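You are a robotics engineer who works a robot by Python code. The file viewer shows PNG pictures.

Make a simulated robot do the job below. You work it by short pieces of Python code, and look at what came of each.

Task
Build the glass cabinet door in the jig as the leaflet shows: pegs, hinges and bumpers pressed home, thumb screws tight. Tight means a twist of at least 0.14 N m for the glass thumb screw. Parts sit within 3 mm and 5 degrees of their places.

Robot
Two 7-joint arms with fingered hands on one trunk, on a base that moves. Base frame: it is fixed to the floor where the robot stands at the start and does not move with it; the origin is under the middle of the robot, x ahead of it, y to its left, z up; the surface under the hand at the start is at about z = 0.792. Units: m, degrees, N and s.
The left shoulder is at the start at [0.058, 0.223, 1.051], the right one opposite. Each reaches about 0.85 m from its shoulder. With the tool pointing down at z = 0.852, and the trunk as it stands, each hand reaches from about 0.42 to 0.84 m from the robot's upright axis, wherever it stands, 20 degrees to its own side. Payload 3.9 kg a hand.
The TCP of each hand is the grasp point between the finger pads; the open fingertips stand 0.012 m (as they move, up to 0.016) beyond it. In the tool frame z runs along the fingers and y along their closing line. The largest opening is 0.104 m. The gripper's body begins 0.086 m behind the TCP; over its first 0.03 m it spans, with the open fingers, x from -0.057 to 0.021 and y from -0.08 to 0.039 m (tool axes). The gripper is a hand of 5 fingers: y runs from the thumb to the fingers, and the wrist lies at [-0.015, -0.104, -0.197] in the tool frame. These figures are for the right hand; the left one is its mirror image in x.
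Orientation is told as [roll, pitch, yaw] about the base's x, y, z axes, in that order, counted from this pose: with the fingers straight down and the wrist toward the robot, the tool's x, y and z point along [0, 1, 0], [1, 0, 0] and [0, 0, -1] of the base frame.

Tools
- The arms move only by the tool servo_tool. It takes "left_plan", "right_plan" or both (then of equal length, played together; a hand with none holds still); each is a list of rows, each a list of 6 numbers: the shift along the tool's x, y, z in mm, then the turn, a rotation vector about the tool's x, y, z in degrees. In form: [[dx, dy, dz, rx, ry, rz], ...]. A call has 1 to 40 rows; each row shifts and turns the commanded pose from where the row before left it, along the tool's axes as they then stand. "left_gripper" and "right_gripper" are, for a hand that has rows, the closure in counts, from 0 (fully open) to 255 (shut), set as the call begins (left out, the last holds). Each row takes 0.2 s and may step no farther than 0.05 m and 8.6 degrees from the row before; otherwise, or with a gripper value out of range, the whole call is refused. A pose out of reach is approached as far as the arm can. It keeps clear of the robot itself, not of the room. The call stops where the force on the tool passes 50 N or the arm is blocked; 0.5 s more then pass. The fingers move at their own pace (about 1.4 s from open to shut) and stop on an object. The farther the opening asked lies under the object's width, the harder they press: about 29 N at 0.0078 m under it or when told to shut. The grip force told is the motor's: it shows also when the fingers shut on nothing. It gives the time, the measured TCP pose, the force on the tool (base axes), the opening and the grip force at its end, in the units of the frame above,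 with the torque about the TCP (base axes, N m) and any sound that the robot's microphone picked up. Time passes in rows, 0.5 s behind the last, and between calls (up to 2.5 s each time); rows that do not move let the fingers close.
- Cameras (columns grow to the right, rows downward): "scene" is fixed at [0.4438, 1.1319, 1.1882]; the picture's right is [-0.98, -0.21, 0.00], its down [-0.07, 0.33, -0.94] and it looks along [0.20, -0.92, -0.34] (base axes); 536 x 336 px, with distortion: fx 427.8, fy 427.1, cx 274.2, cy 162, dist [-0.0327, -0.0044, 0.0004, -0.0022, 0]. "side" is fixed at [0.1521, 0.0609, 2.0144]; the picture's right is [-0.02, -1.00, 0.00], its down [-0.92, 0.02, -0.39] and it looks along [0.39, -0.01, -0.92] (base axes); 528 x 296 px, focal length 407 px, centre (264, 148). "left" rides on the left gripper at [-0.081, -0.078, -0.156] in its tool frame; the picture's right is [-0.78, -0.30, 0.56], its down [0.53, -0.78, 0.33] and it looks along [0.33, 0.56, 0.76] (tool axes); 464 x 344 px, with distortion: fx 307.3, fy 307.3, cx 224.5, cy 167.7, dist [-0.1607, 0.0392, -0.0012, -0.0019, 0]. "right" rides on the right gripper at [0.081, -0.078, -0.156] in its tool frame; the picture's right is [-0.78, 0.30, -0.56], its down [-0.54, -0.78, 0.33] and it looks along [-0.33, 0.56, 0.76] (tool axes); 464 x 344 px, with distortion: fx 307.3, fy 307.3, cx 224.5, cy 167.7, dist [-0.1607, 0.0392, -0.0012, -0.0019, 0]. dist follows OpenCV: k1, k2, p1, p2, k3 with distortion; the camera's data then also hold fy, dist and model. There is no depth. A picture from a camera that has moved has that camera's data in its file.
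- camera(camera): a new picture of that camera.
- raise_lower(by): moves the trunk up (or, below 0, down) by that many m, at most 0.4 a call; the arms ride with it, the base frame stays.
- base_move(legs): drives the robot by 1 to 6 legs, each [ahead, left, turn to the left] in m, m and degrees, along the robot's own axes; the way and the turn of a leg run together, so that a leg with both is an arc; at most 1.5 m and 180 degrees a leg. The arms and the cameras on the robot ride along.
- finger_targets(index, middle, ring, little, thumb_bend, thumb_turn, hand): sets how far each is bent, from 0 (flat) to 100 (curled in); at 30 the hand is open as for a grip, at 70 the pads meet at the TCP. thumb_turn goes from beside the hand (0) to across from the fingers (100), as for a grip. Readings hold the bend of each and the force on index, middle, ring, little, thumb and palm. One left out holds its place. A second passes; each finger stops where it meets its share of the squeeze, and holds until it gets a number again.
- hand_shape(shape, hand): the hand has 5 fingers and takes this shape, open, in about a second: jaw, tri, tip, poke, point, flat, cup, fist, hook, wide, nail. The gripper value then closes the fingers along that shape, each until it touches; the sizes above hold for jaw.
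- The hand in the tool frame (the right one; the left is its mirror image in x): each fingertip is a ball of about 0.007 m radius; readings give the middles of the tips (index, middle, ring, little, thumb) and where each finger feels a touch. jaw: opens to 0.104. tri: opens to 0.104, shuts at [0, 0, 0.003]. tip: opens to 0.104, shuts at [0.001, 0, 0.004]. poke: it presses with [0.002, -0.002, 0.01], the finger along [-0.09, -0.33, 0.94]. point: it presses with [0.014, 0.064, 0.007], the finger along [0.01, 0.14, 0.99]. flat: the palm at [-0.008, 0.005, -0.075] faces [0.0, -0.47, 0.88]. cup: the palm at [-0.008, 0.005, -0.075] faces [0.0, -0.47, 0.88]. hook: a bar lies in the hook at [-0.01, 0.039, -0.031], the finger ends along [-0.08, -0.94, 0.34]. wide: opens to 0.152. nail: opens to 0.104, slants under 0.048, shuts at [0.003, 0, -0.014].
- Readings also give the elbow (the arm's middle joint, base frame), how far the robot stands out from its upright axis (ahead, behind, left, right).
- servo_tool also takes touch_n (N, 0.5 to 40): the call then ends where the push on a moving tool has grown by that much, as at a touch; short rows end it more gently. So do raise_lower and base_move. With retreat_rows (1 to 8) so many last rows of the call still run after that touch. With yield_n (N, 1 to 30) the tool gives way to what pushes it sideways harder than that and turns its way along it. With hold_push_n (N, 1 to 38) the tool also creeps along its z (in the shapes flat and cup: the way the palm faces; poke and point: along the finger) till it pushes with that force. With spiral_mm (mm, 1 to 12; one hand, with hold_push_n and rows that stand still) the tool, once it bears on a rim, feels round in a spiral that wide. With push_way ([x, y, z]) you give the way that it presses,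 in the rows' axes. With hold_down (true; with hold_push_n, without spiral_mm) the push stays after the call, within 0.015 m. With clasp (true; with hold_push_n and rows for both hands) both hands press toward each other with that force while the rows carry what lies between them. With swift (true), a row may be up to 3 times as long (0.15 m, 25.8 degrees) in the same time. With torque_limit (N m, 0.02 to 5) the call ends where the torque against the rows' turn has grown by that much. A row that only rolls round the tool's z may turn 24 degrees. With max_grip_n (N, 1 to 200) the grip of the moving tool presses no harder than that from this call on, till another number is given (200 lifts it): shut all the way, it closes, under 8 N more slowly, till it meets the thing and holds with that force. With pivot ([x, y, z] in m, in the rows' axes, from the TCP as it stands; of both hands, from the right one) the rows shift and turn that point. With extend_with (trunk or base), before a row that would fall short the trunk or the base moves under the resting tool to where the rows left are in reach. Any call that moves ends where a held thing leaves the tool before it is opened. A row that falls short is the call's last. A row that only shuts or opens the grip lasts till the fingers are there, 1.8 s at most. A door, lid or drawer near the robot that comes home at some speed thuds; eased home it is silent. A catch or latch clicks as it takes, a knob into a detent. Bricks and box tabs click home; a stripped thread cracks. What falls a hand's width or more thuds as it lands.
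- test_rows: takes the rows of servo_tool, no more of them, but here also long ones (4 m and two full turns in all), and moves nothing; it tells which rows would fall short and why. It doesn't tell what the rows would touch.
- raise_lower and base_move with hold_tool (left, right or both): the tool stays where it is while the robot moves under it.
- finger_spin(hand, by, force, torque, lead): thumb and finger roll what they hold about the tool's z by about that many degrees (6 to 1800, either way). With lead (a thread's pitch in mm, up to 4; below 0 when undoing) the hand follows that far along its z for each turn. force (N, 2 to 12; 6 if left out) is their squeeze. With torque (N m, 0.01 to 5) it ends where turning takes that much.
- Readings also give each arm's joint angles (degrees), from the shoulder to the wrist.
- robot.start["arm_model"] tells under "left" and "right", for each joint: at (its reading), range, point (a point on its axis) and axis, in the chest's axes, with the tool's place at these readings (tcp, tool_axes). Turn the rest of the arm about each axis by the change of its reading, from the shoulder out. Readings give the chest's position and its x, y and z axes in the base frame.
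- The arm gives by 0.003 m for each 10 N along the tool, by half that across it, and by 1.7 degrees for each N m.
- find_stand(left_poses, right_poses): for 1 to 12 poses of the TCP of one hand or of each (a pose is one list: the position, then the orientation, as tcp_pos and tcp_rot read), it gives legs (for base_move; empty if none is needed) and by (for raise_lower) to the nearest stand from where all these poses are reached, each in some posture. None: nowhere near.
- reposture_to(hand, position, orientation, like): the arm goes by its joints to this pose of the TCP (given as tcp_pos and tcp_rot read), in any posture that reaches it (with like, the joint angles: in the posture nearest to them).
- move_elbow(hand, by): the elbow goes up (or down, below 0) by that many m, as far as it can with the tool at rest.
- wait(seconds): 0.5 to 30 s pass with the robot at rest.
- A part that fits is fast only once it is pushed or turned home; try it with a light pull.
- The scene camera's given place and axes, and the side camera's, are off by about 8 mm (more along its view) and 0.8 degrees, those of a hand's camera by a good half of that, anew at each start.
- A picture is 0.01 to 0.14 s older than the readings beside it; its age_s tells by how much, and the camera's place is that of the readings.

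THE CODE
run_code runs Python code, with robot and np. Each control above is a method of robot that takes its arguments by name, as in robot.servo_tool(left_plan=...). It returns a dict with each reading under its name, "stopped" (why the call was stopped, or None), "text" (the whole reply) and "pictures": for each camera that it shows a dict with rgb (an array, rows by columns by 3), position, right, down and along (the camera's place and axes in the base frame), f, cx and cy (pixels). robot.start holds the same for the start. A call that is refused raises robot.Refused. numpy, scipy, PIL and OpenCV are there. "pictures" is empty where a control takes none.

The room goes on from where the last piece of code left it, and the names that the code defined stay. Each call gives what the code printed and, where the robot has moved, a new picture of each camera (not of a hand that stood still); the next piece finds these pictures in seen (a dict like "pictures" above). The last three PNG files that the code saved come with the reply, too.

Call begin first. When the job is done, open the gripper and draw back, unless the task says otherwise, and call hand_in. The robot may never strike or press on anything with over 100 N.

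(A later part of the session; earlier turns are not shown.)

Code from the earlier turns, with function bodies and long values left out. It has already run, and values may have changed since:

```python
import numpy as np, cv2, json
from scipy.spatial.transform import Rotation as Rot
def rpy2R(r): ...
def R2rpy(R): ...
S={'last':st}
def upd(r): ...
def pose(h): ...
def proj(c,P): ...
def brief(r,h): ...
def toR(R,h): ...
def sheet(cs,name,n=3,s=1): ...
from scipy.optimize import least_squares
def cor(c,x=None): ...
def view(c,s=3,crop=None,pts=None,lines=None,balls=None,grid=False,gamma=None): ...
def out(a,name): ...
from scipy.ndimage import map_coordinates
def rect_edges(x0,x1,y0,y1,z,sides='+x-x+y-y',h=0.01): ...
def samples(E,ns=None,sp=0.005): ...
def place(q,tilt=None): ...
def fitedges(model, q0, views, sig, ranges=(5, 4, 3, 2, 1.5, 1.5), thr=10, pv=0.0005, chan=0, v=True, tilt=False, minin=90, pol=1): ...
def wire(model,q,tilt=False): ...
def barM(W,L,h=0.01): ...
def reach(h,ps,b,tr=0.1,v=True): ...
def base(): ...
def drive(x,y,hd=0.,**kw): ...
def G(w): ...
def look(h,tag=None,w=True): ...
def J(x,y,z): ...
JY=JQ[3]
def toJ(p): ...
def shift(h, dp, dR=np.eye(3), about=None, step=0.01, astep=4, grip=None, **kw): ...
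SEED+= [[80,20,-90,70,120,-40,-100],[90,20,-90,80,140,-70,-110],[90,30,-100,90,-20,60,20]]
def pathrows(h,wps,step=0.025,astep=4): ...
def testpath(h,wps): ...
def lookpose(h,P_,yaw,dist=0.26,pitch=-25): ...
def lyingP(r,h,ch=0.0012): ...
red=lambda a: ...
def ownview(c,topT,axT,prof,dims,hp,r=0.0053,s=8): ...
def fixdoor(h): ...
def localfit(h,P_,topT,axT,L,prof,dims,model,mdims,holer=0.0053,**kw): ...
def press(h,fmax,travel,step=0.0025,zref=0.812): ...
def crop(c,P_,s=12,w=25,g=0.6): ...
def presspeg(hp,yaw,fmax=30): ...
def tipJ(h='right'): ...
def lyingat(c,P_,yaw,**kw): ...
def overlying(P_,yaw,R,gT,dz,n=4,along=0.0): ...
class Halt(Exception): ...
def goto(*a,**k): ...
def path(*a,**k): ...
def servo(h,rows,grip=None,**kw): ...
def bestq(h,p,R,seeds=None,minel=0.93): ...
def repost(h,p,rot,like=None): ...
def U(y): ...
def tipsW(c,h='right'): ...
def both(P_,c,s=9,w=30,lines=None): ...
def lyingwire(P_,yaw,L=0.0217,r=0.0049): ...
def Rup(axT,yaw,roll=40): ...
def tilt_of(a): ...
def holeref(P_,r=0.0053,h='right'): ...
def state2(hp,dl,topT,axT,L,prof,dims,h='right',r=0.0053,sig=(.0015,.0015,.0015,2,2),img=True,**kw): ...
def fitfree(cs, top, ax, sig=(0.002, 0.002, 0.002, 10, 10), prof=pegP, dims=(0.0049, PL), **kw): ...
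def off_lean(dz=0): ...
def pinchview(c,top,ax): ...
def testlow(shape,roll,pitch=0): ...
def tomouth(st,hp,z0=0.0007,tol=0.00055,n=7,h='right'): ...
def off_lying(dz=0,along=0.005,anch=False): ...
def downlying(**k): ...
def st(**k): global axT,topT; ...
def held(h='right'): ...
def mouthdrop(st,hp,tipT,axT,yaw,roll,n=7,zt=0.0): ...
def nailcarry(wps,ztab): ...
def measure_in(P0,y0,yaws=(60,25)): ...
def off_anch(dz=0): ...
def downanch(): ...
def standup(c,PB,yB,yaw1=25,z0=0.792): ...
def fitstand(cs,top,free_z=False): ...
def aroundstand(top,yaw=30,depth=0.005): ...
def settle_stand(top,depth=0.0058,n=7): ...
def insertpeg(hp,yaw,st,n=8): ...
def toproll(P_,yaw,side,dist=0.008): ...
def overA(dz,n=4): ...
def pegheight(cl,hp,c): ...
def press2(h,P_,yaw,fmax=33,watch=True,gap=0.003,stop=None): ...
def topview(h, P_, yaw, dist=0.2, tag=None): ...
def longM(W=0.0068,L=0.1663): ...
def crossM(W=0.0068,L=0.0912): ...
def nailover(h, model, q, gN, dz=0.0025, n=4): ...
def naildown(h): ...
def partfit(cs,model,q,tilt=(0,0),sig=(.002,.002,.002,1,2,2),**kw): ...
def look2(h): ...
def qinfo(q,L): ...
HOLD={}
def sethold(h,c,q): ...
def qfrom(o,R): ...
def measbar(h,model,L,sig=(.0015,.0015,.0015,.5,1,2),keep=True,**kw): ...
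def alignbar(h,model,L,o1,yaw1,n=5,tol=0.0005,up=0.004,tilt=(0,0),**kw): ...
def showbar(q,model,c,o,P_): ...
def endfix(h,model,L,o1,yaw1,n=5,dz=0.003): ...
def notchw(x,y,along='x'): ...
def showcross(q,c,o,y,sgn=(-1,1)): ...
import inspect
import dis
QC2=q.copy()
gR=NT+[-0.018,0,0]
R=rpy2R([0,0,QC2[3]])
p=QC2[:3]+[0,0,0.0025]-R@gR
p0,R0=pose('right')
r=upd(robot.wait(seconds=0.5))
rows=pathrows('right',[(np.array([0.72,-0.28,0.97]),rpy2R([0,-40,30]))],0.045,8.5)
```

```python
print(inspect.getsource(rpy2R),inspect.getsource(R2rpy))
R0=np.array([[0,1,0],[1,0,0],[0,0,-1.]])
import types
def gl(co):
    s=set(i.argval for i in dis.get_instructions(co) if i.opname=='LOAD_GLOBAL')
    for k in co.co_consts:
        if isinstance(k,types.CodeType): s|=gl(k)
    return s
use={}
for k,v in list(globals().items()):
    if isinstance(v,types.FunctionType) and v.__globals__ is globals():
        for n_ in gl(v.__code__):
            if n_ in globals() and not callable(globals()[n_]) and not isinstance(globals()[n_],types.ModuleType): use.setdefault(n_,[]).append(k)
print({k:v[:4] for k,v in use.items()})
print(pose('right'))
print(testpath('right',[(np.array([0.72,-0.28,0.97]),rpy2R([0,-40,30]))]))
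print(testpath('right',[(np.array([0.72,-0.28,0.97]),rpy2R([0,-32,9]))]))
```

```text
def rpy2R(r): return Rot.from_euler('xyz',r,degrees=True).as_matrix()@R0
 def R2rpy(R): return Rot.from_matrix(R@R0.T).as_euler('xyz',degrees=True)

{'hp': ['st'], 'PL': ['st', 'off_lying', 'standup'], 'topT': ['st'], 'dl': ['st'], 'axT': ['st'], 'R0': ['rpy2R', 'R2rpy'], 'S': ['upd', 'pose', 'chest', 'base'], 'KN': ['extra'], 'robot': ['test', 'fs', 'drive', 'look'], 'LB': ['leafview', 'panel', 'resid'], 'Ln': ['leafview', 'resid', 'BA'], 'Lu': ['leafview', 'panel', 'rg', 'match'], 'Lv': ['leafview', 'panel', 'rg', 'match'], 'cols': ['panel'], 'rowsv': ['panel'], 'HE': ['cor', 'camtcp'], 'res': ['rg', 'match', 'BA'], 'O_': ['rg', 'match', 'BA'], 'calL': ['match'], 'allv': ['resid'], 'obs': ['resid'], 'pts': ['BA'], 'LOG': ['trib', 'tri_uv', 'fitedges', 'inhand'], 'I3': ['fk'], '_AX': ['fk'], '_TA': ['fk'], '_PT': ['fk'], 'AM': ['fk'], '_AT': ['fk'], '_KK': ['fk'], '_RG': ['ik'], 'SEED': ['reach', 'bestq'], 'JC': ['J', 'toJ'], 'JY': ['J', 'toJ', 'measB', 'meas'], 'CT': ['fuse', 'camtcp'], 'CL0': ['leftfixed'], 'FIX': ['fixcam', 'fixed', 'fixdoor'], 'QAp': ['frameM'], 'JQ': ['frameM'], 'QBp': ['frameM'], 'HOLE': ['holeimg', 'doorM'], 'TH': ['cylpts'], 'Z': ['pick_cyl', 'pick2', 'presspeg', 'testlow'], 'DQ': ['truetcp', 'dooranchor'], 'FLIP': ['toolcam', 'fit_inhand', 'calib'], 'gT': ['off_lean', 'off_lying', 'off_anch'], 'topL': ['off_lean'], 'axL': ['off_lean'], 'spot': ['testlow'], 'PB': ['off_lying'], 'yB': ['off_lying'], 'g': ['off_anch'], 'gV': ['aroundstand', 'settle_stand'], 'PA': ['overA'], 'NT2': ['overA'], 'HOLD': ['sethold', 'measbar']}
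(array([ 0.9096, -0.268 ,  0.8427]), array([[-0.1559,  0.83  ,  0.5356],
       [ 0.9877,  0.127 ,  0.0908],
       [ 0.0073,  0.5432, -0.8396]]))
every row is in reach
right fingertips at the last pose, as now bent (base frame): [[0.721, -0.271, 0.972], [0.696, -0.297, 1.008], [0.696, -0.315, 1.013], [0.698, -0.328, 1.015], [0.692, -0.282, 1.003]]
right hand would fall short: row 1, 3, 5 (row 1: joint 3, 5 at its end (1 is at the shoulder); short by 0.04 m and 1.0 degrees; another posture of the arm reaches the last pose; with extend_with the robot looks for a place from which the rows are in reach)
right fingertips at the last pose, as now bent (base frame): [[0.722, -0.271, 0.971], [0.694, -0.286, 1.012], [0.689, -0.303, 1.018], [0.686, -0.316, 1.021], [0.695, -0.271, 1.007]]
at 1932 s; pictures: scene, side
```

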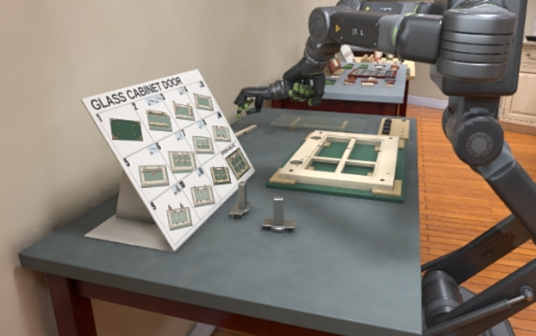

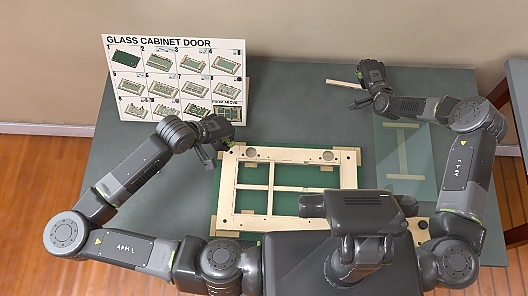

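```python
def rpy2R(r,_R0=R0.copy()): return Rot.from_euler('xyz',r,degrees=True).as_matrix()@_R0
def R2rpy(R,_R0=R0.copy()): return Rot.from_matrix(R@_R0.T).as_euler('xyz',degrees=True)
path('right',[(np.array([0.72,-0.28,0.97]),rpy2R([0,-40,30]))])
print(S['last']['right_joint angles'])
bq=bestq('right',[0.73,-0.27,0.95],[0,0,0]);print(bq)
repost('right',[0.73,-0.27,0.95],[0,0,0],bq[1])
R=rpy2R([0,0,QC2[3]]);p=QC2[:3]+[0,0,0.0025]-R@gR
print(testpath('right',[(p+[-0.01,0,0.06],R),(p,R),(p+[0,0,0.07],R),(np.array([0.75,-0.2,0.87]),rpy2R([0,0,35])),(np.array([0.68,-0.12,0.87]),rpy2R([0,0,86]))]))
```

```text
!! off by 8.0 mm {}
right pos [0.7183, -0.2729, 0.9732] rot [-0.6, -39.3, 29.8] F [0.9, 0.1, 0.4] T [0.03, 0.06, -0.02] w 0.0003 gf 0.1 ff [0.0, 0.1, 0.0, 0.0, 0.1, 0.1] stopped None {}
[114.8, 68.6, -136.3, 125.9, 151.3, 28.2, -61.6]
(30.471489135291776, array([ 70.6712,  48.3942, -64.5371, 113.5285,  47.9451, -84.2867,  58.6607]), array([ 0.4649, -0.5331,  1.0805]))
right pos [0.7297, -0.2691, 0.95] rot [0.0, 0.3, -0.3] F [-0.4, 0.5, 0.9] T [0.0, 0.03, 0.02] w 0.0003 gf 0.0 ff [0.0, 0.0, 0.0, 0.0, 0.0, 0.0] stopped None {}
[70.2, 47.9, -62.4, 114.1, 48.0, -86.3, 58.5] [0.4684, -0.5317, 1.0739]
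every row is in reach
right fingertips at the last pose, as now bent (base frame): [[0.678, -0.12, 0.867], [0.689, -0.125, 0.917], [0.704, -0.13, 0.926], [0.716, -0.133, 0.931], [0.674, -0.124, 0.911]]
at 1938 s; pictures: scene, right, side
```

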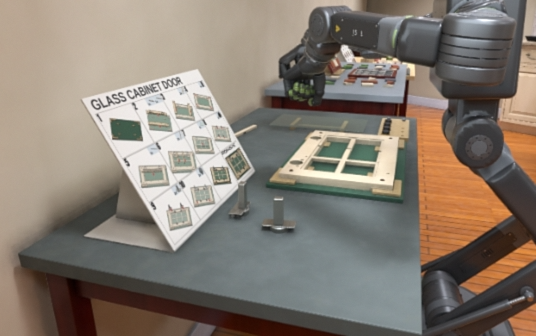

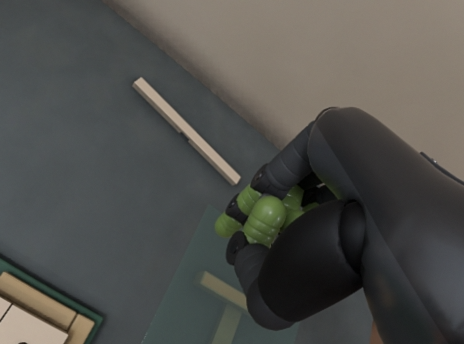

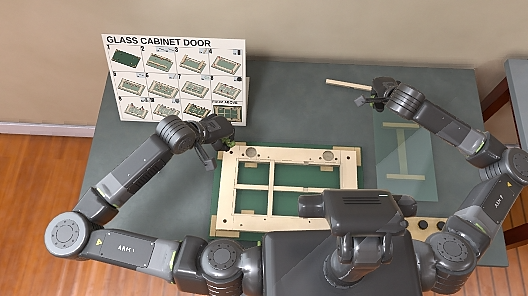

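```python
r=upd(robot.hand_shape(shape='nail',hand='right'))
r=servo('right',[[0]*6]*3,G(0.026),max_grip_n=10);r=upd(robot.wait(seconds=1));print(r['right_fingertips'],r['right_width'])
path('right',[(p+[-0.01,0,0.035],R)])
c=look('right');q=fitedges(crossM,QC2,[c['id']],[.003,.003,0,1],pv=1e-6,ranges=(6,4,3,2,1.5))
out(view(cor(c),2,lines=wire(crossM,q)),'a.png');print(S['last']['right_joint angles'],S['last']['right_elbow'])
```

```text
[[0.0022, 0.0208, -0.0148], [-0.0086, -0.0049, -0.0491], [-0.0249, -0.0074, -0.0557], [-0.0362, -0.0078, -0.0621], [0.0022, -0.0209, -0.0149]] 0.027
right pos [0.888, -0.2457, 0.8162] rot [0.1, 0.1, -12.3] F [0.5, -0.6, 0.6] T [0.01, 0.02, 0.01] w 0.0271 gf 0.1 ff [0.0, 0.0, 0.0, 0.0, 0.1, 0.0] stopped None {}
fit [  0.8936  -0.2573   0.79   -12.614 ] n [51] med 0.05 offs [0.]
[66.6, 22.5, -67.0, 64.8, 33.0, -67.1, 56.4] [0.5302, -0.4099, 1.0214]
at 1945 s; pictures: scene, right, side, a.png
```

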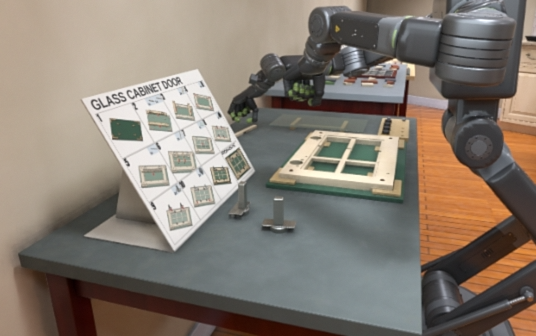

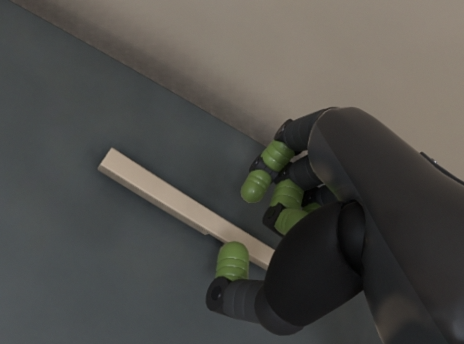

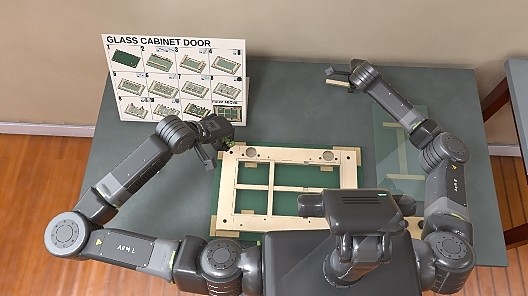

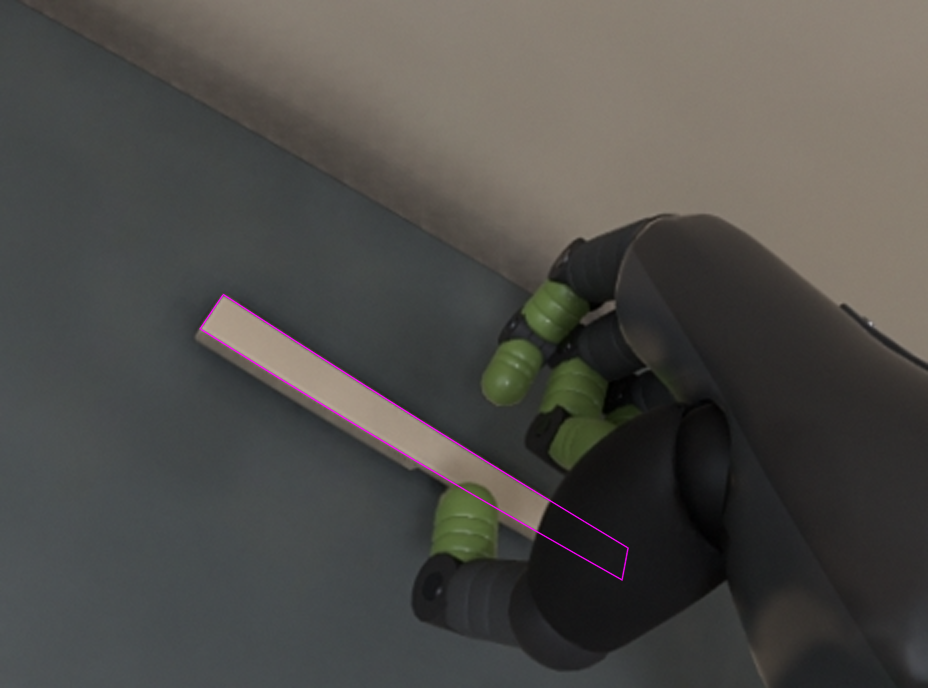

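```python
c,qq=nailover('right',crossM,q,gR)
naildown('right')
c=look('right');qq=fitedges(crossM,qq,[c['id']],[.002,.002,0,.7],pv=1e-6,ranges=(4,3,2,1.5));print('bar in tool',(c['tR'].T@(qq[:3]-c['tp'])*1000).round(1))
r=servo('right',[[0]*6],255,max_grip_n=10);r=upd(robot.wait(seconds=0.8));brief(r,'right');print(r['right_fingertips'])
c=look('right');q=partfit([c],crossM,qq,sig=(.001,.001,.0003,1,.3,4),minin=60);print(q.round(4));sethold('right',c,q)
out(view(cor(c),2,lines=wire(crossM,q,True)),'a.png')
```

```text
off [ 5.4  8.8 37.8] yaw -0.24
  off [-1.5 -1.1 -2.9] yaw -0.26
  off [-2.6  0.7  1.2] yaw -0.22
  off [ 1.  -1.2 -1.7] yaw -0.24
  off [-0.2 -0.1  0.6] yaw -0.23
  down [0.8977, -0.2429, 0.7737] [-0.51, 0.29, 2.09] [2.3, 0.0, 0.0, 0.0, 0.1, 0.1] [[0.006, 0.0154, -0.007], None, None, None, None]
fit [  0.8942  -0.2577   0.79   -12.58  ] n [38] med 0.06 offs [0.]
bar in tool [-15.2  -0.2 -16.3]
right pos [0.8976, -0.2426, 0.7734] rot [0.1, -0.1, -12.3] F [0.8, 1.0, 2.0] T [0.01, 0.0, 0.05] w 0.0097 gf 9.9 ff [10.0, 0.1, 0.1, 0.1, 8.1, 0.0] stopped None {}
[[0.0029, 0.0109, -0.0133], [-0.0094, -0.0027, -0.0552], [-0.0242, -0.0055, -0.0627], [-0.0358, -0.0067, -0.068], [0.0031, -0.0131, -0.0152]]
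[  0.8936  -0.2574   0.79   -13.4813  -0.0017   4.7184]
at 1968 s; pictures: scene, right, side, a.png
```

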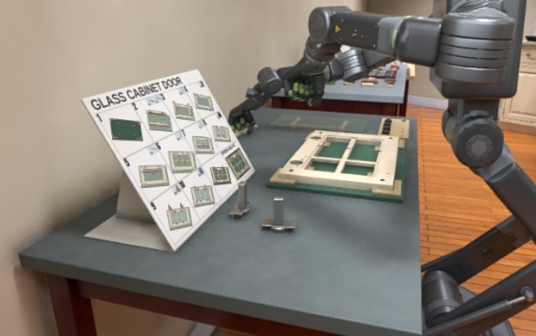

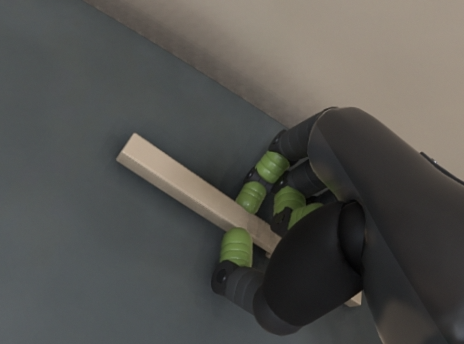

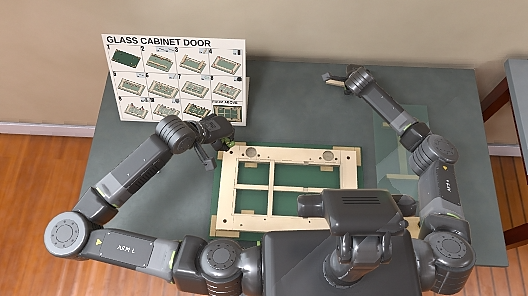

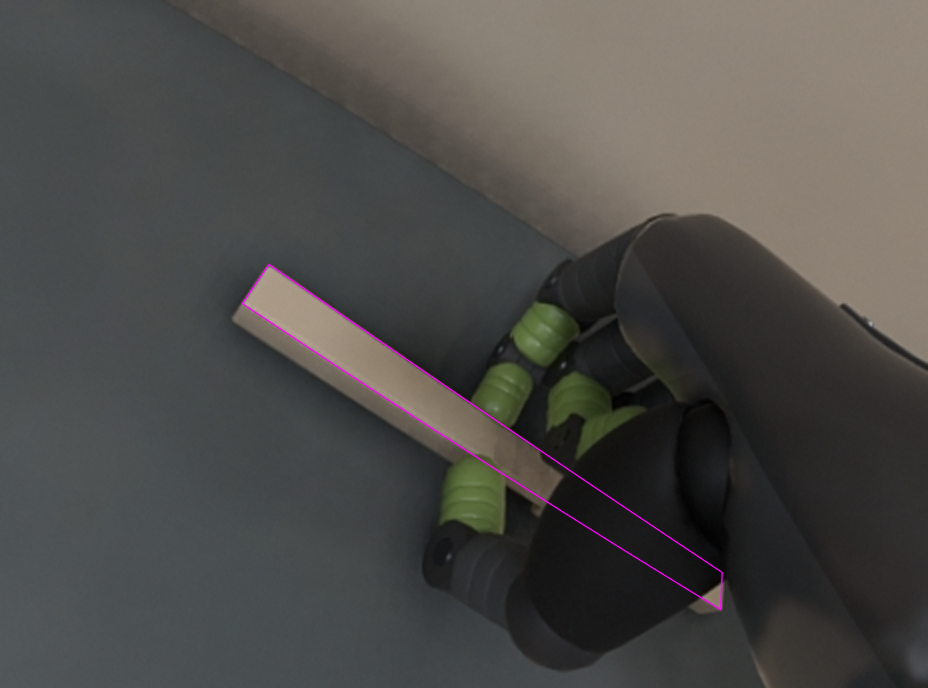

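```python
shift('right',[0,0,0.02],step=0.004);r=shift('right',[0,0,0.06],step=0.012);brief(r,'right')
assert held('right')
path('right',[(np.array([0.76,-0.2,0.87]),rpy2R([0,0,35])),(np.array([0.69,-0.14,0.87]),rpy2R([0,0,86]))],step=0.015,astep=3)
print(held('right'),S['last']['right_joint angles'])
T2=J(-0.018,-0.0533,0.80)
pl,Rl=lookpose('left',J(0.05,-0.0533,0.81),-70,0.27,-20);print(pl,R2rpy(Rl))
for b in ([0.0,-0.08,0],[0.05,-0.08,0],[0.1,-0.08,0],[0.05,0,0],[0.05,-0.16,0]):
    print(b,reach('right',[list(T2)+[0,0,86]],b,v=False),reach('left',[list(pl)+list(R2rpy(Rl))],b,v=False))
```

```text
right pos [0.896, -0.2425, 0.8527] rot [0.1, -0.1, -12.3] F [-0.3, 0.3, -0.1] T [-0.01, 0.02, -0.02] w 0.0093 gf 10.2 ff [8.1, 0.1, 0.0, 0.0, 8.5, 0.1] stopped None {}
right pos [0.6908, -0.1387, 0.8685] rot [0.0, 0.2, 85.7] F [-0.4, 0.6, -0.3] T [-0.01, 0.03, 0.0] w 0.0093 gf 10.4 ff [8.0, 0.1, 0.1, 0.0, 8.0, 0.1] stopped None {}
True [67.1, 35.4, -68.7, 93.7, 89.9, -65.5, -35.5]
[0.6165 0.039  0.8771] [  0. -20. -70.]
[0.0, -0.08, 0] [45.] [51.]
[0.05, -0.08, 0] [50.] [58.]
[0.1, -0.08, 0] [43.] [53.]
[0.05, 0, 0] [51.] [55.]
[0.05, -0.16, 0] [37.] [51.]
at 1978 s; pictures: scene, right, side
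```

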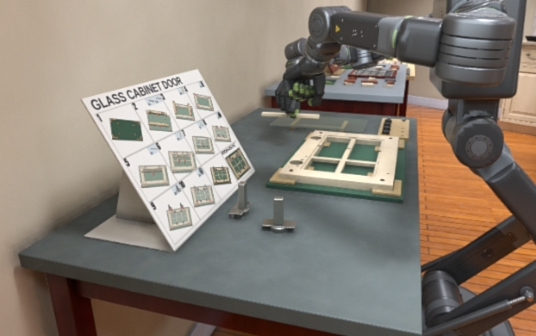

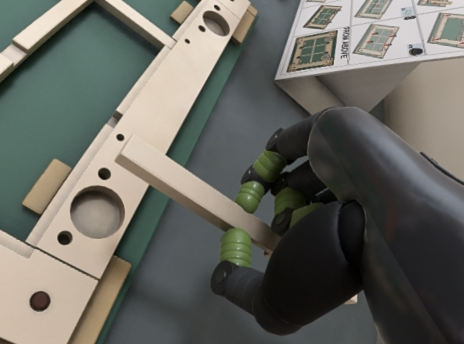

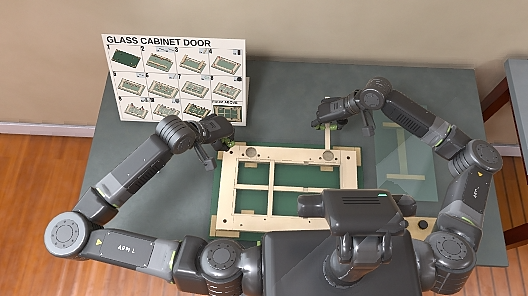

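```python
drive(0.05,-0.04)
print(held('right'))
goto('left',pl+[0,0.02,0.02],Rl)
cl=fixdoor('left')
o1=J(0,-0.0533,0.84);Rb=place(np.r_[o1,JY+90],(0,0))[1]
Rt=Rb@HOLD['right'][1].T;pt=o1-Rt@HOLD['right'][0];print(pt,R2rpy(Rt))
path('right',[(pt,Rt)],step=0.012,astep=2)
q,c,o=measbar('right',crossM,0.0912,sig=(.002,.002,.002,1,2,3))
sheet([view(cor(c),2,lines=wire(crossM,q,True)),view(cor(o),2,lines=wire(crossM,q,True))],'a.png',2)
```

```text
base [ 0.0507 -0.0449  0.4   ] None {}
True
left pos [0.6181, 0.0602, 0.8978] rot [-0.4, -20.0, -69.7] F [0.9, -0.2, 0.0] T [0.01, -0.05, 0.02] w 0.0001 gf 0.1 ff [0.1, 0.0, 0.1, 0.0, 0.0, 0.0] stopped None {}
[ 0.4994 -0.0678  0.8235] [-0.0511 -4.8167 87.1243]
right pos [0.4972, -0.0663, 0.8226] rot [0.1, -4.9, 87.1] F [-0.2, -0.3, -1.1] T [0.01, -0.01, -0.02] w 0.0093 gf 9.9 ff [7.9, 0.0, 0.1, 0.0, 7.8, 0.1] stopped None {}
  centre [ -3.6 -54.2 838.9] yaw -2.15 tilt [ 1.  -0.7] ends [-94.8 -50.8 840.5] [ 87.5 -57.6 837.4]
at 1986 s; pictures: scene, right, left, side, a.png
```

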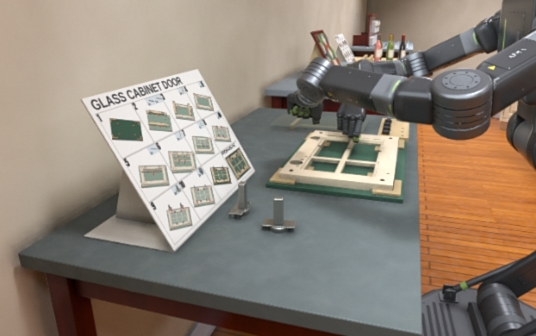

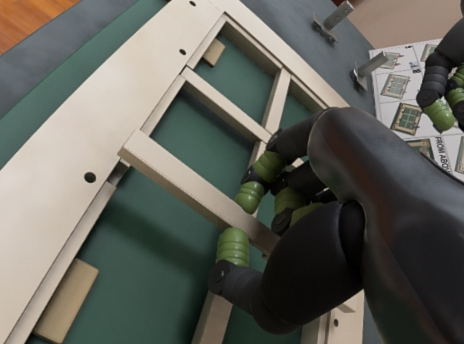

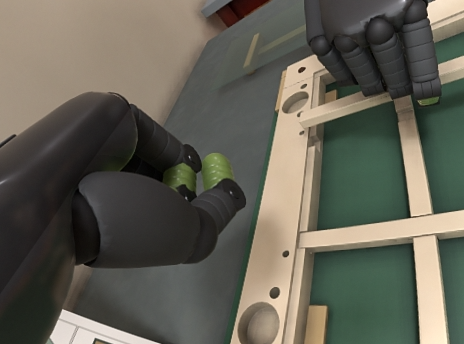

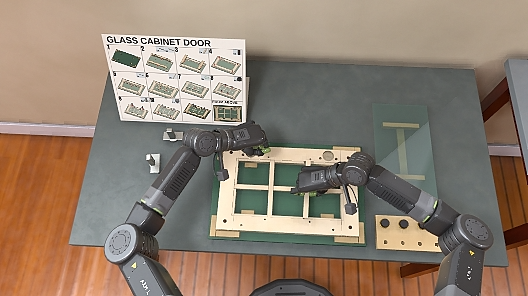

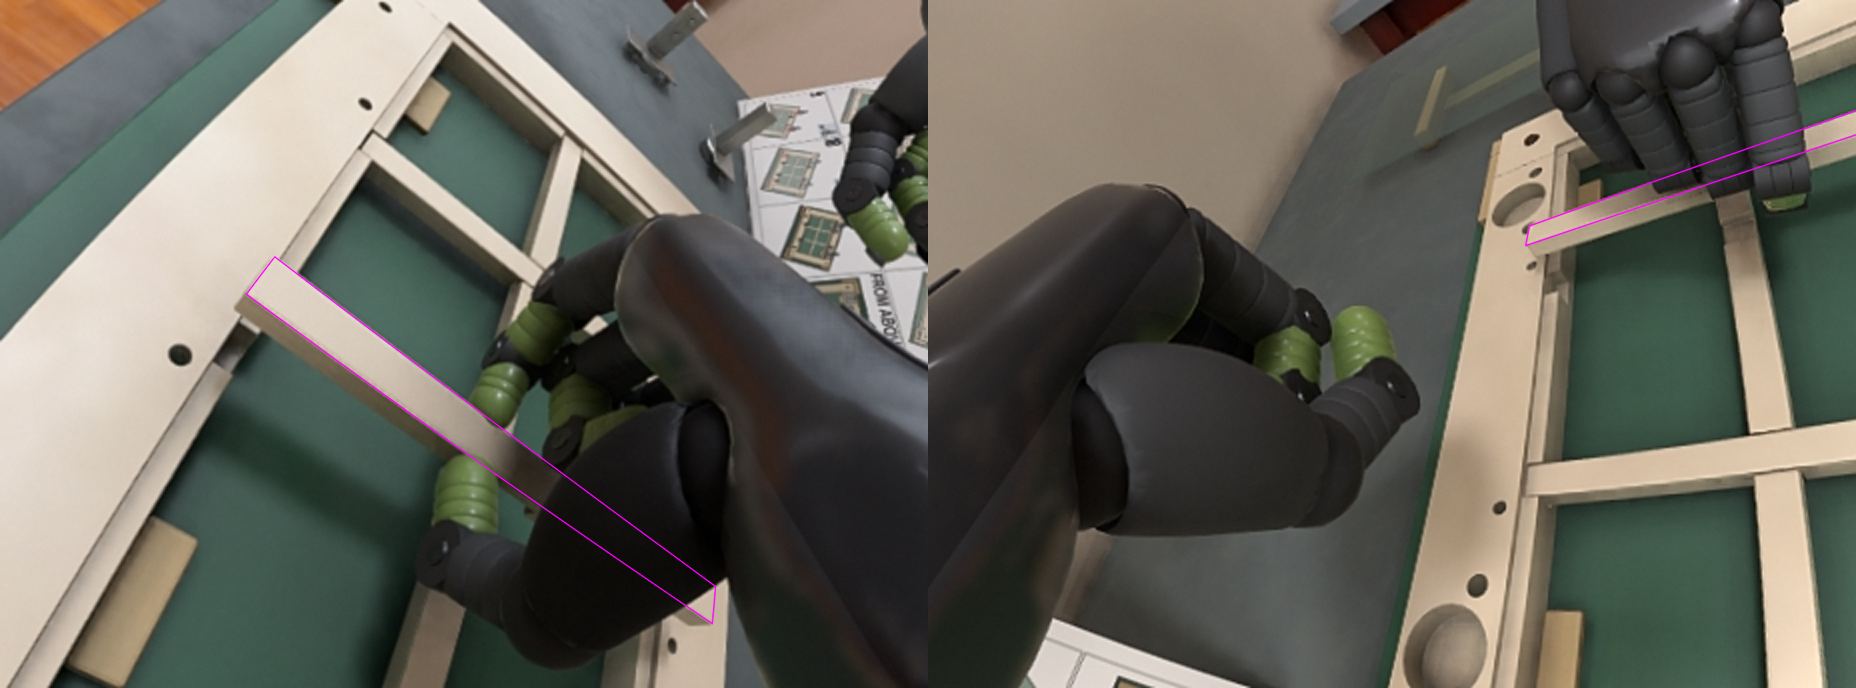

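```python
q,c,o=alignbar('right',crossM,0.0912,J(0,-0.0533,0.8245),JY+90,n=6)
out(showcross(q,c,o,-0.0533),'a.png')
```

```text
centre [ -3.6 -54.3 838.9] yaw -2.13 tilt [ 0.9 -1. ] ends [-94.7 -50.9 840.4] [ 87.5 -57.6 837.4]
  centre [ -0.7 -53.5 824.3] yaw 0.33 tilt [ 0.4 -0.3] ends [-91.9 -54.1 824.9] [ 90.5 -53.  823.7]
  centre [ -0.1 -52.7 824.2] yaw 0.43 tilt [-0.   0.1] ends [-91.3 -53.4 824.1] [ 91.1 -52.  824.3]
  centre [  0.9 -53.5 824. ] yaw -0.06 tilt [0.  0.1] ends [-90.3 -53.4 824. ] [ 92.1 -53.6 824. ]
  centre [  0.8 -51.3 821.6] yaw 0.93 tilt [-0.8  1. ] ends [-90.4 -52.8 820.4] [ 92.  -49.8 822.8]
  centre [ -0.4 -51.9 825.3] yaw 1.34 tilt [0.1 0.6] ends [-91.6 -54.1 825.4] [ 90.8 -49.8 825.1]
  centre [ -1.5 -50.8 822.7] yaw 0.40 tilt [ 1.1 -1.7] ends [-92.7 -51.5 824.4] [ 89.7 -50.1 821. ]
at 1995 s; pictures: scene, right, side, a.png
```

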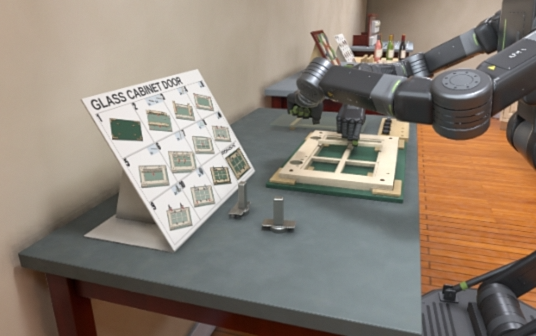

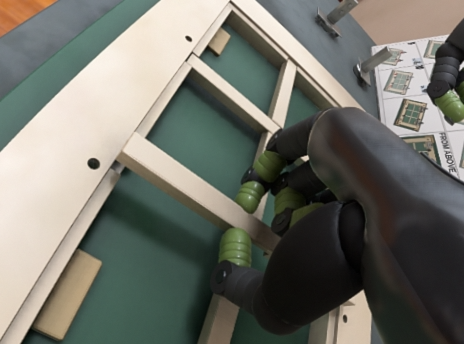

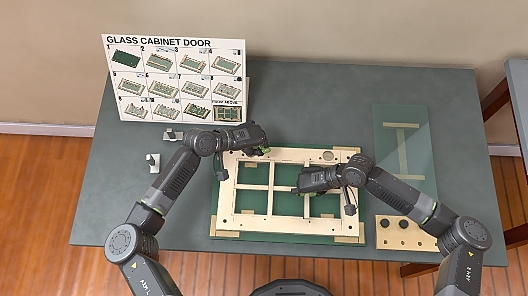

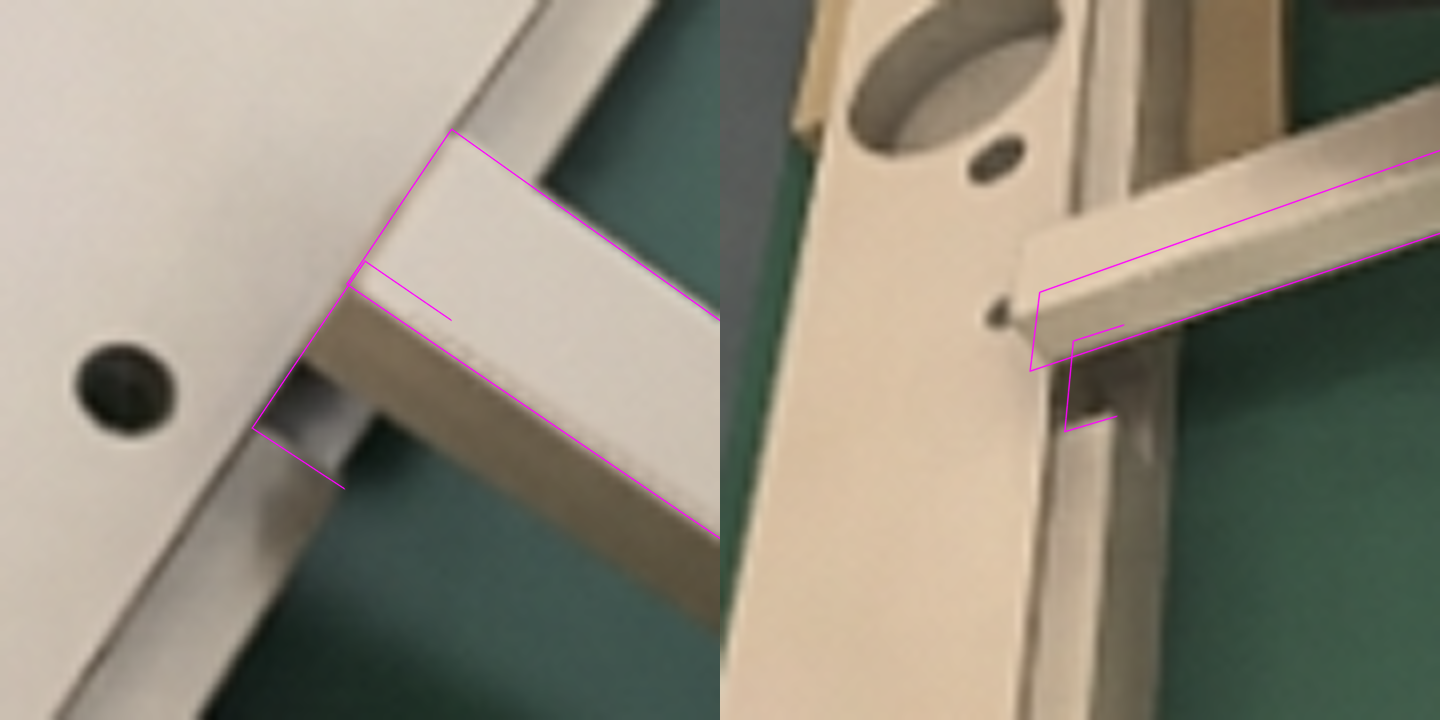

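```python
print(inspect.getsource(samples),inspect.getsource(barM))
def fitmulti(models,q0,cs,sig,ranges=(6,4,3,2,1.5),thr=10,minin=60,chan=0,pol=1,v=False,ret=False):
    # one edge list per view; q = x,y,z,yaw,roll,pitch,dims...
    q0=np.array(q0,float);sig=np.array(sig,float);fr=np.where(sig>0)[0];q=q0.copy()
    cs=[cor(c) for c in cs];Gs=[(chan(np.asarray(c['rgb']).astype(float)) if callable(chan) else np.asarray(c['rgb'])[...,chan].astype(float)) for c in cs]
    nss=[samples(m(*q[6:]))[4] for m in models]
    def world(q,i):
        Pp,N,T,Hh,_=samples(models[i](*q[6:]),nss[i]);o,R=place(q,q[4:6]);return o+Pp@R.T,N@R.T,T@R.T
    for rg_ in ranges:
        ob=[]
        for i,c in enumerate(cs):
            W,N,T=world(q,i);uv=proj(c,W);t=proj(c,W+T*0.001)-uv;no=proj(c,W+N*0.001)-uv
            ok=(uv[:,0]>8)&(uv[:,0]<Gs[i].shape[1]-8)&(uv[:,1]>8)&(uv[:,1]<Gs[i].shape[0]-8)
            t/=np.linalg.norm(t,axis=1,keepdims=True)+1e-9;n=np.c_[t[:,1],-t[:,0]];n*=np.sign((n*no).sum(1))[:,None]
            s=np.arange(-rg_-2,rg_+2.01,0.25)
            pr=sum(map_coordinates(Gs[i],[uv[:,1,None]+s*n[:,1,None]+k*t[:,1,None],uv[:,0,None]+s*n[:,0,None]+k*t[:,0,None]],order=1,mode='nearest') for k in(-.8,0,.8))/3
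            g=(pr[:,:-6]-pr[:,6:]);g=np.abs(g) if pol==0 else g*pol;sc=s[3:-3];m=np.abs(sc)<=rg_
            k=np.argmax(np.where(m,g*(1-0.3*(sc/rg_)**2),-1e9),1);ar=np.arange(len(k));gm=g[ar,k]
            ok&=(gm>thr)&(np.abs(sc[k])<rg_-0.1)&(pr[ar,np.maximum(k+3-5,0)]>minin)
            wt=np.clip(g-0.5*gm[:,None],0,None)*(np.abs(sc-sc[k][:,None])<1.3);d=(wt*sc).sum(1)/(wt.sum(1)+1e-9)
            ob.append((np.where(ok)[0],(uv+d[:,None]*n)[ok],n[ok]))
        def f(x):
            qq=q0.copy();qq[fr]=q0[fr]+x*sig[fr]
            e=np.concatenate([((proj(c,world(qq,i)[0][k])-u)*n).sum(1) if len(k) else [] for i,(c,(k,u,n)) in enumerate(zip(cs,ob))])/0.5
            return np.r_[np.sign(e)*np.sqrt(np.log1p(e*e)) if rg_<3.5 else np.sign(e)*np.sqrt(2*(np.sqrt(1+e*e)-1)),x*2]
        x=least_squares(f,(q-q0)[fr]/sig[fr],max_nfev=15).x;q=q0.copy();q[fr]=q0[fr]+x*sig[fr]
    if v: print('fit',q.round(4),[len(o[0]) for o in ob],'med',np.median(np.abs(f(x)[:-len(x)])*.5).round(2))
    return (q,ob) if ret else q
# bar frame: yaw=JY+90 -> bar +x is toward +y (the left camera's side), bar -y is the far end
def crossL(W=0.0068,L=0.0912):
    return rect_edges(-W,W,-L,L,0,'-x-y')+[([W,-L,-0.01],[W,-0.012,-0.01],[1,0,0],0),([W,0.012,-0.01],[W,L,-0.01],[1,0,0],0)]
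def measbar(h,model,L,sig=(.0015,.0015,.0015,.5,1,2),keep=True,**kw):
    c,o=look2(h);q0=qfrom(c['tp']+c['tR']@HOLD[h][0],c['tR']@HOLD[h][1])
    q=fitmulti([crossM,crossL],q0,[c,o],sig,**kw);qinfo(q,L)
    if keep: sethold(h,c,q)
    return q,c,o
for i in range(2): q,c,o=measbar('right',crossM,0.0912,sig=(.002,.002,.002,1,2,3),ranges=(9,6,4,3,2,1.5),v=True)
print(HOLD['right'][0]*1000,S['last']['right_mean force'])
out(showcross(q,c,o,-0.0533),'a.png')
```

```text
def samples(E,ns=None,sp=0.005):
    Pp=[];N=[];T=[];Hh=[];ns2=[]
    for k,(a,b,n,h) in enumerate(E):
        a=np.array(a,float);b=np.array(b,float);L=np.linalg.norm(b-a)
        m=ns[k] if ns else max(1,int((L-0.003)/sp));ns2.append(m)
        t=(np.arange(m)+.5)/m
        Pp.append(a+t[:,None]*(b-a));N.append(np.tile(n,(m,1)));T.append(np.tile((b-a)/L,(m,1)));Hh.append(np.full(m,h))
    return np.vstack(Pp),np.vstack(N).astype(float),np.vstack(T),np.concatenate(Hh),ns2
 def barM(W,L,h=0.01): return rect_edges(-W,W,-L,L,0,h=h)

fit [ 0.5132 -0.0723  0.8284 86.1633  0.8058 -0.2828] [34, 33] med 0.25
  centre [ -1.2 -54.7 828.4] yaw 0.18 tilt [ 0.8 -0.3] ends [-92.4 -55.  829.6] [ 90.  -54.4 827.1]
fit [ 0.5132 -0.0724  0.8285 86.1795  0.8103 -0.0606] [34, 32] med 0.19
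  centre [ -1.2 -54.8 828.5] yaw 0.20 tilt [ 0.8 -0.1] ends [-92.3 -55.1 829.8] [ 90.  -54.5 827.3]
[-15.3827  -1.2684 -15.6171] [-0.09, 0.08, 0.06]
at 1996 s; pictures: scene, side, a.png
```

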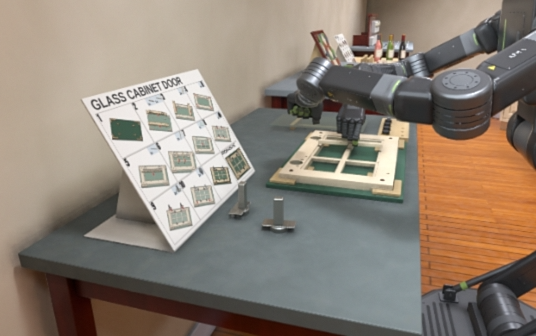

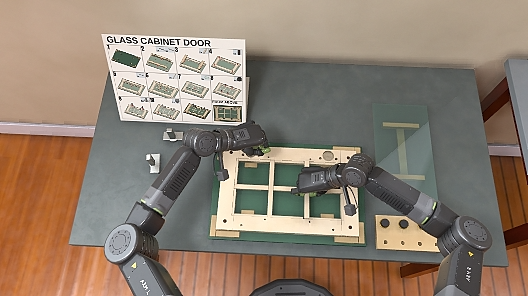

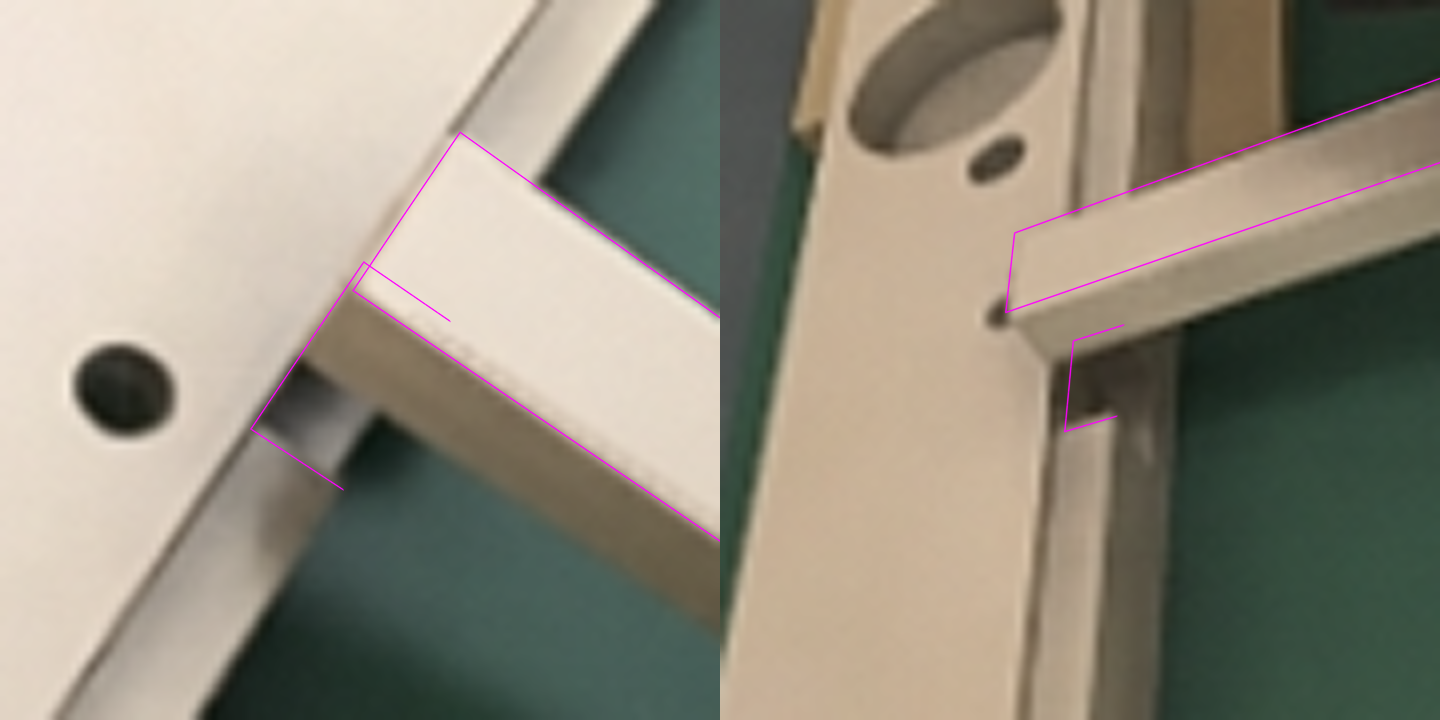

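```python
q,c,o=alignbar('right',crossM,0.0912,J(0,-0.0533,0.8245),JY+90,n=6)
o0,Rq=place(q,q[4:6]);ee=[toJ(o0+s*Rq@[0,0.0912,0]) for s in(1,-1)]
if max(abs(e_[1]+0.0533) for e_ in ee)<0.0011 and abs(toJ(o0)[0])<0.0008:
    r=shift('right',[0,0,-0.017],step=0.001,touch_n=2);brief(r,'right')
    q,c,o=measbar('right',crossM,0.0912,sig=(.002,.002,.002,.7,3,3),ranges=(6,4,3,2,1.5))
out(showcross(q,c,o,-0.0533),'a.png')
```

```text
centre [ -1.2 -54.9 828.6] yaw 0.23 tilt [ 0.9 -0. ] ends [-92.4 -55.3 830. ] [ 90.  -54.5 827.2]
  centre [ -0.3 -53.2 823.7] yaw 0.20 tilt [ 0.2 -0.2] ends [-91.5 -53.5 824.1] [ 90.9 -52.9 823.3]
right pos [0.5032, -0.0671, 0.7937] rot [-1.5, -4.9, 87.1] F [-0.5, -0.3, -0.4] T [0.03, 0.0, 0.01] w 0.009 gf 10.2 ff [8.1, 0.0, 0.0, 0.0, 8.9, 0.0] stopped stopped in row 18 (right hand): the force on the tool changed by as much as was asked; the commanded pose now lies on the row's line, as far along as the tool got {}
  centre [  0.3 -53.6 809.9] yaw -0.29 tilt [ 0.1 -0.2] ends [-90.9 -53.2 810.1] [ 91.5 -54.1 809.7]
at 2003 s; pictures: scene, right, side, a.png
```

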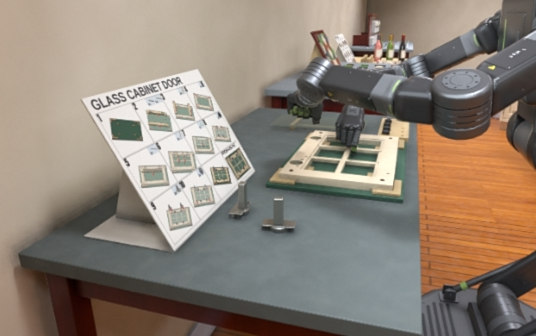

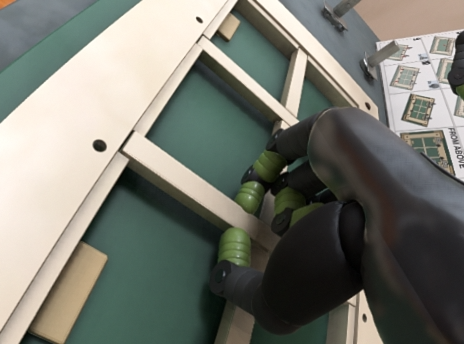

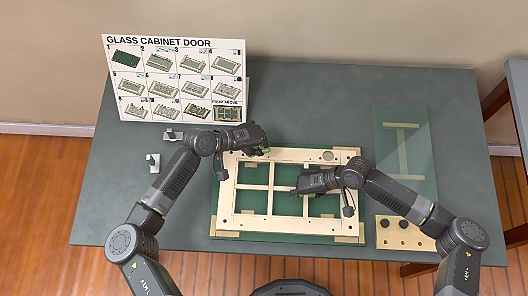

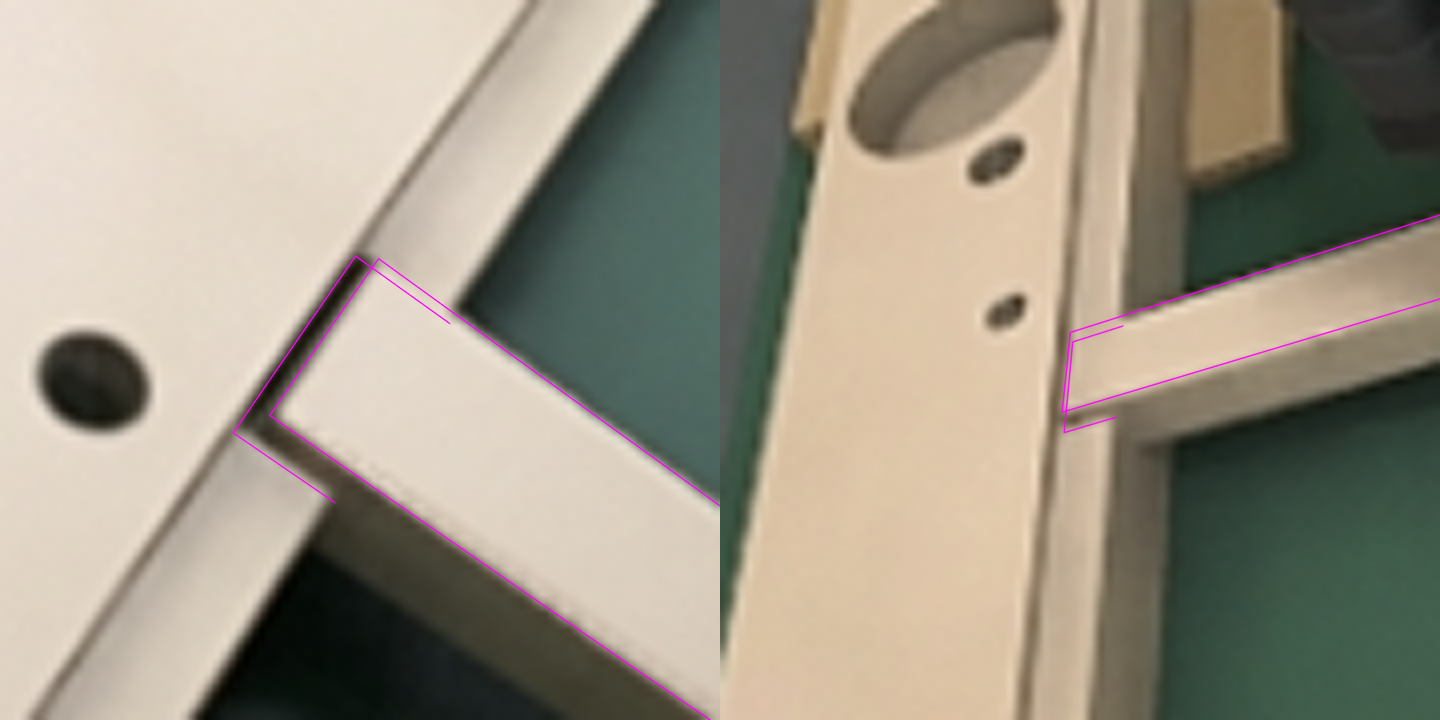

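```python
r=shift('right',[0,0,-0.0015],step=0.0005);brief(r,'right')
r=servo('right',[[0]*6]*2,G(0.028));r=upd(robot.wait(seconds=0.6));brief(r,'right')
shift('right',[0,0,0.02],step=0.004);shift('right',[0,0,0.03],step=0.01)
c,o=look2('right')
q=fitmulti([crossM,crossL],np.r_[J(0,-0.0533,0.808),JY+90,0,0],[c,o],(.001,.001,.001,.5,1,2),ranges=(4,3,2,1.5),v=True);qinfo(q,0.0912)
out(showcross(q,c,o,-0.0533),'a.png')
out(np.hstack([crop(c,J(0,-0.0533,0.808),8,40,1),crop(o,J(0,-0.0533,0.808),8,40,1)]),'b.png')
```

```text
right pos [0.5034, -0.0672, 0.7932] rot [-1.5, -4.9, 87.1] F [-1.0, 0.7, 1.3] T [-0.03, -0.06, -0.01] w 0.009 gf 10.7 ff [8.1, 0.1, 0.1, 0.0, 9.4, 0.1] stopped None {}
right pos [0.5025, -0.0676, 0.7923] rot [-1.3, -4.9, 86.9] F [-4.2, -1.2, 0.0] T [0.01, -0.05, -0.2] w 0.0295 gf 0.1 ff [0.0, 0.1, 0.1, 0.1, 3.8, 0.0] stopped None {}
fit [ 0.5149 -0.071   0.8074 85.6219 -0.0759 -0.6128] [46, 47] med 0.2
  centre [  0.5 -53.4 807.4] yaw -0.36 tilt [-0.1 -0.6] ends [-90.7 -52.8 807.2] [ 91.6 -53.9 807.5]
at 2010 s; pictures: scene, right, side, a.png, b.png
```

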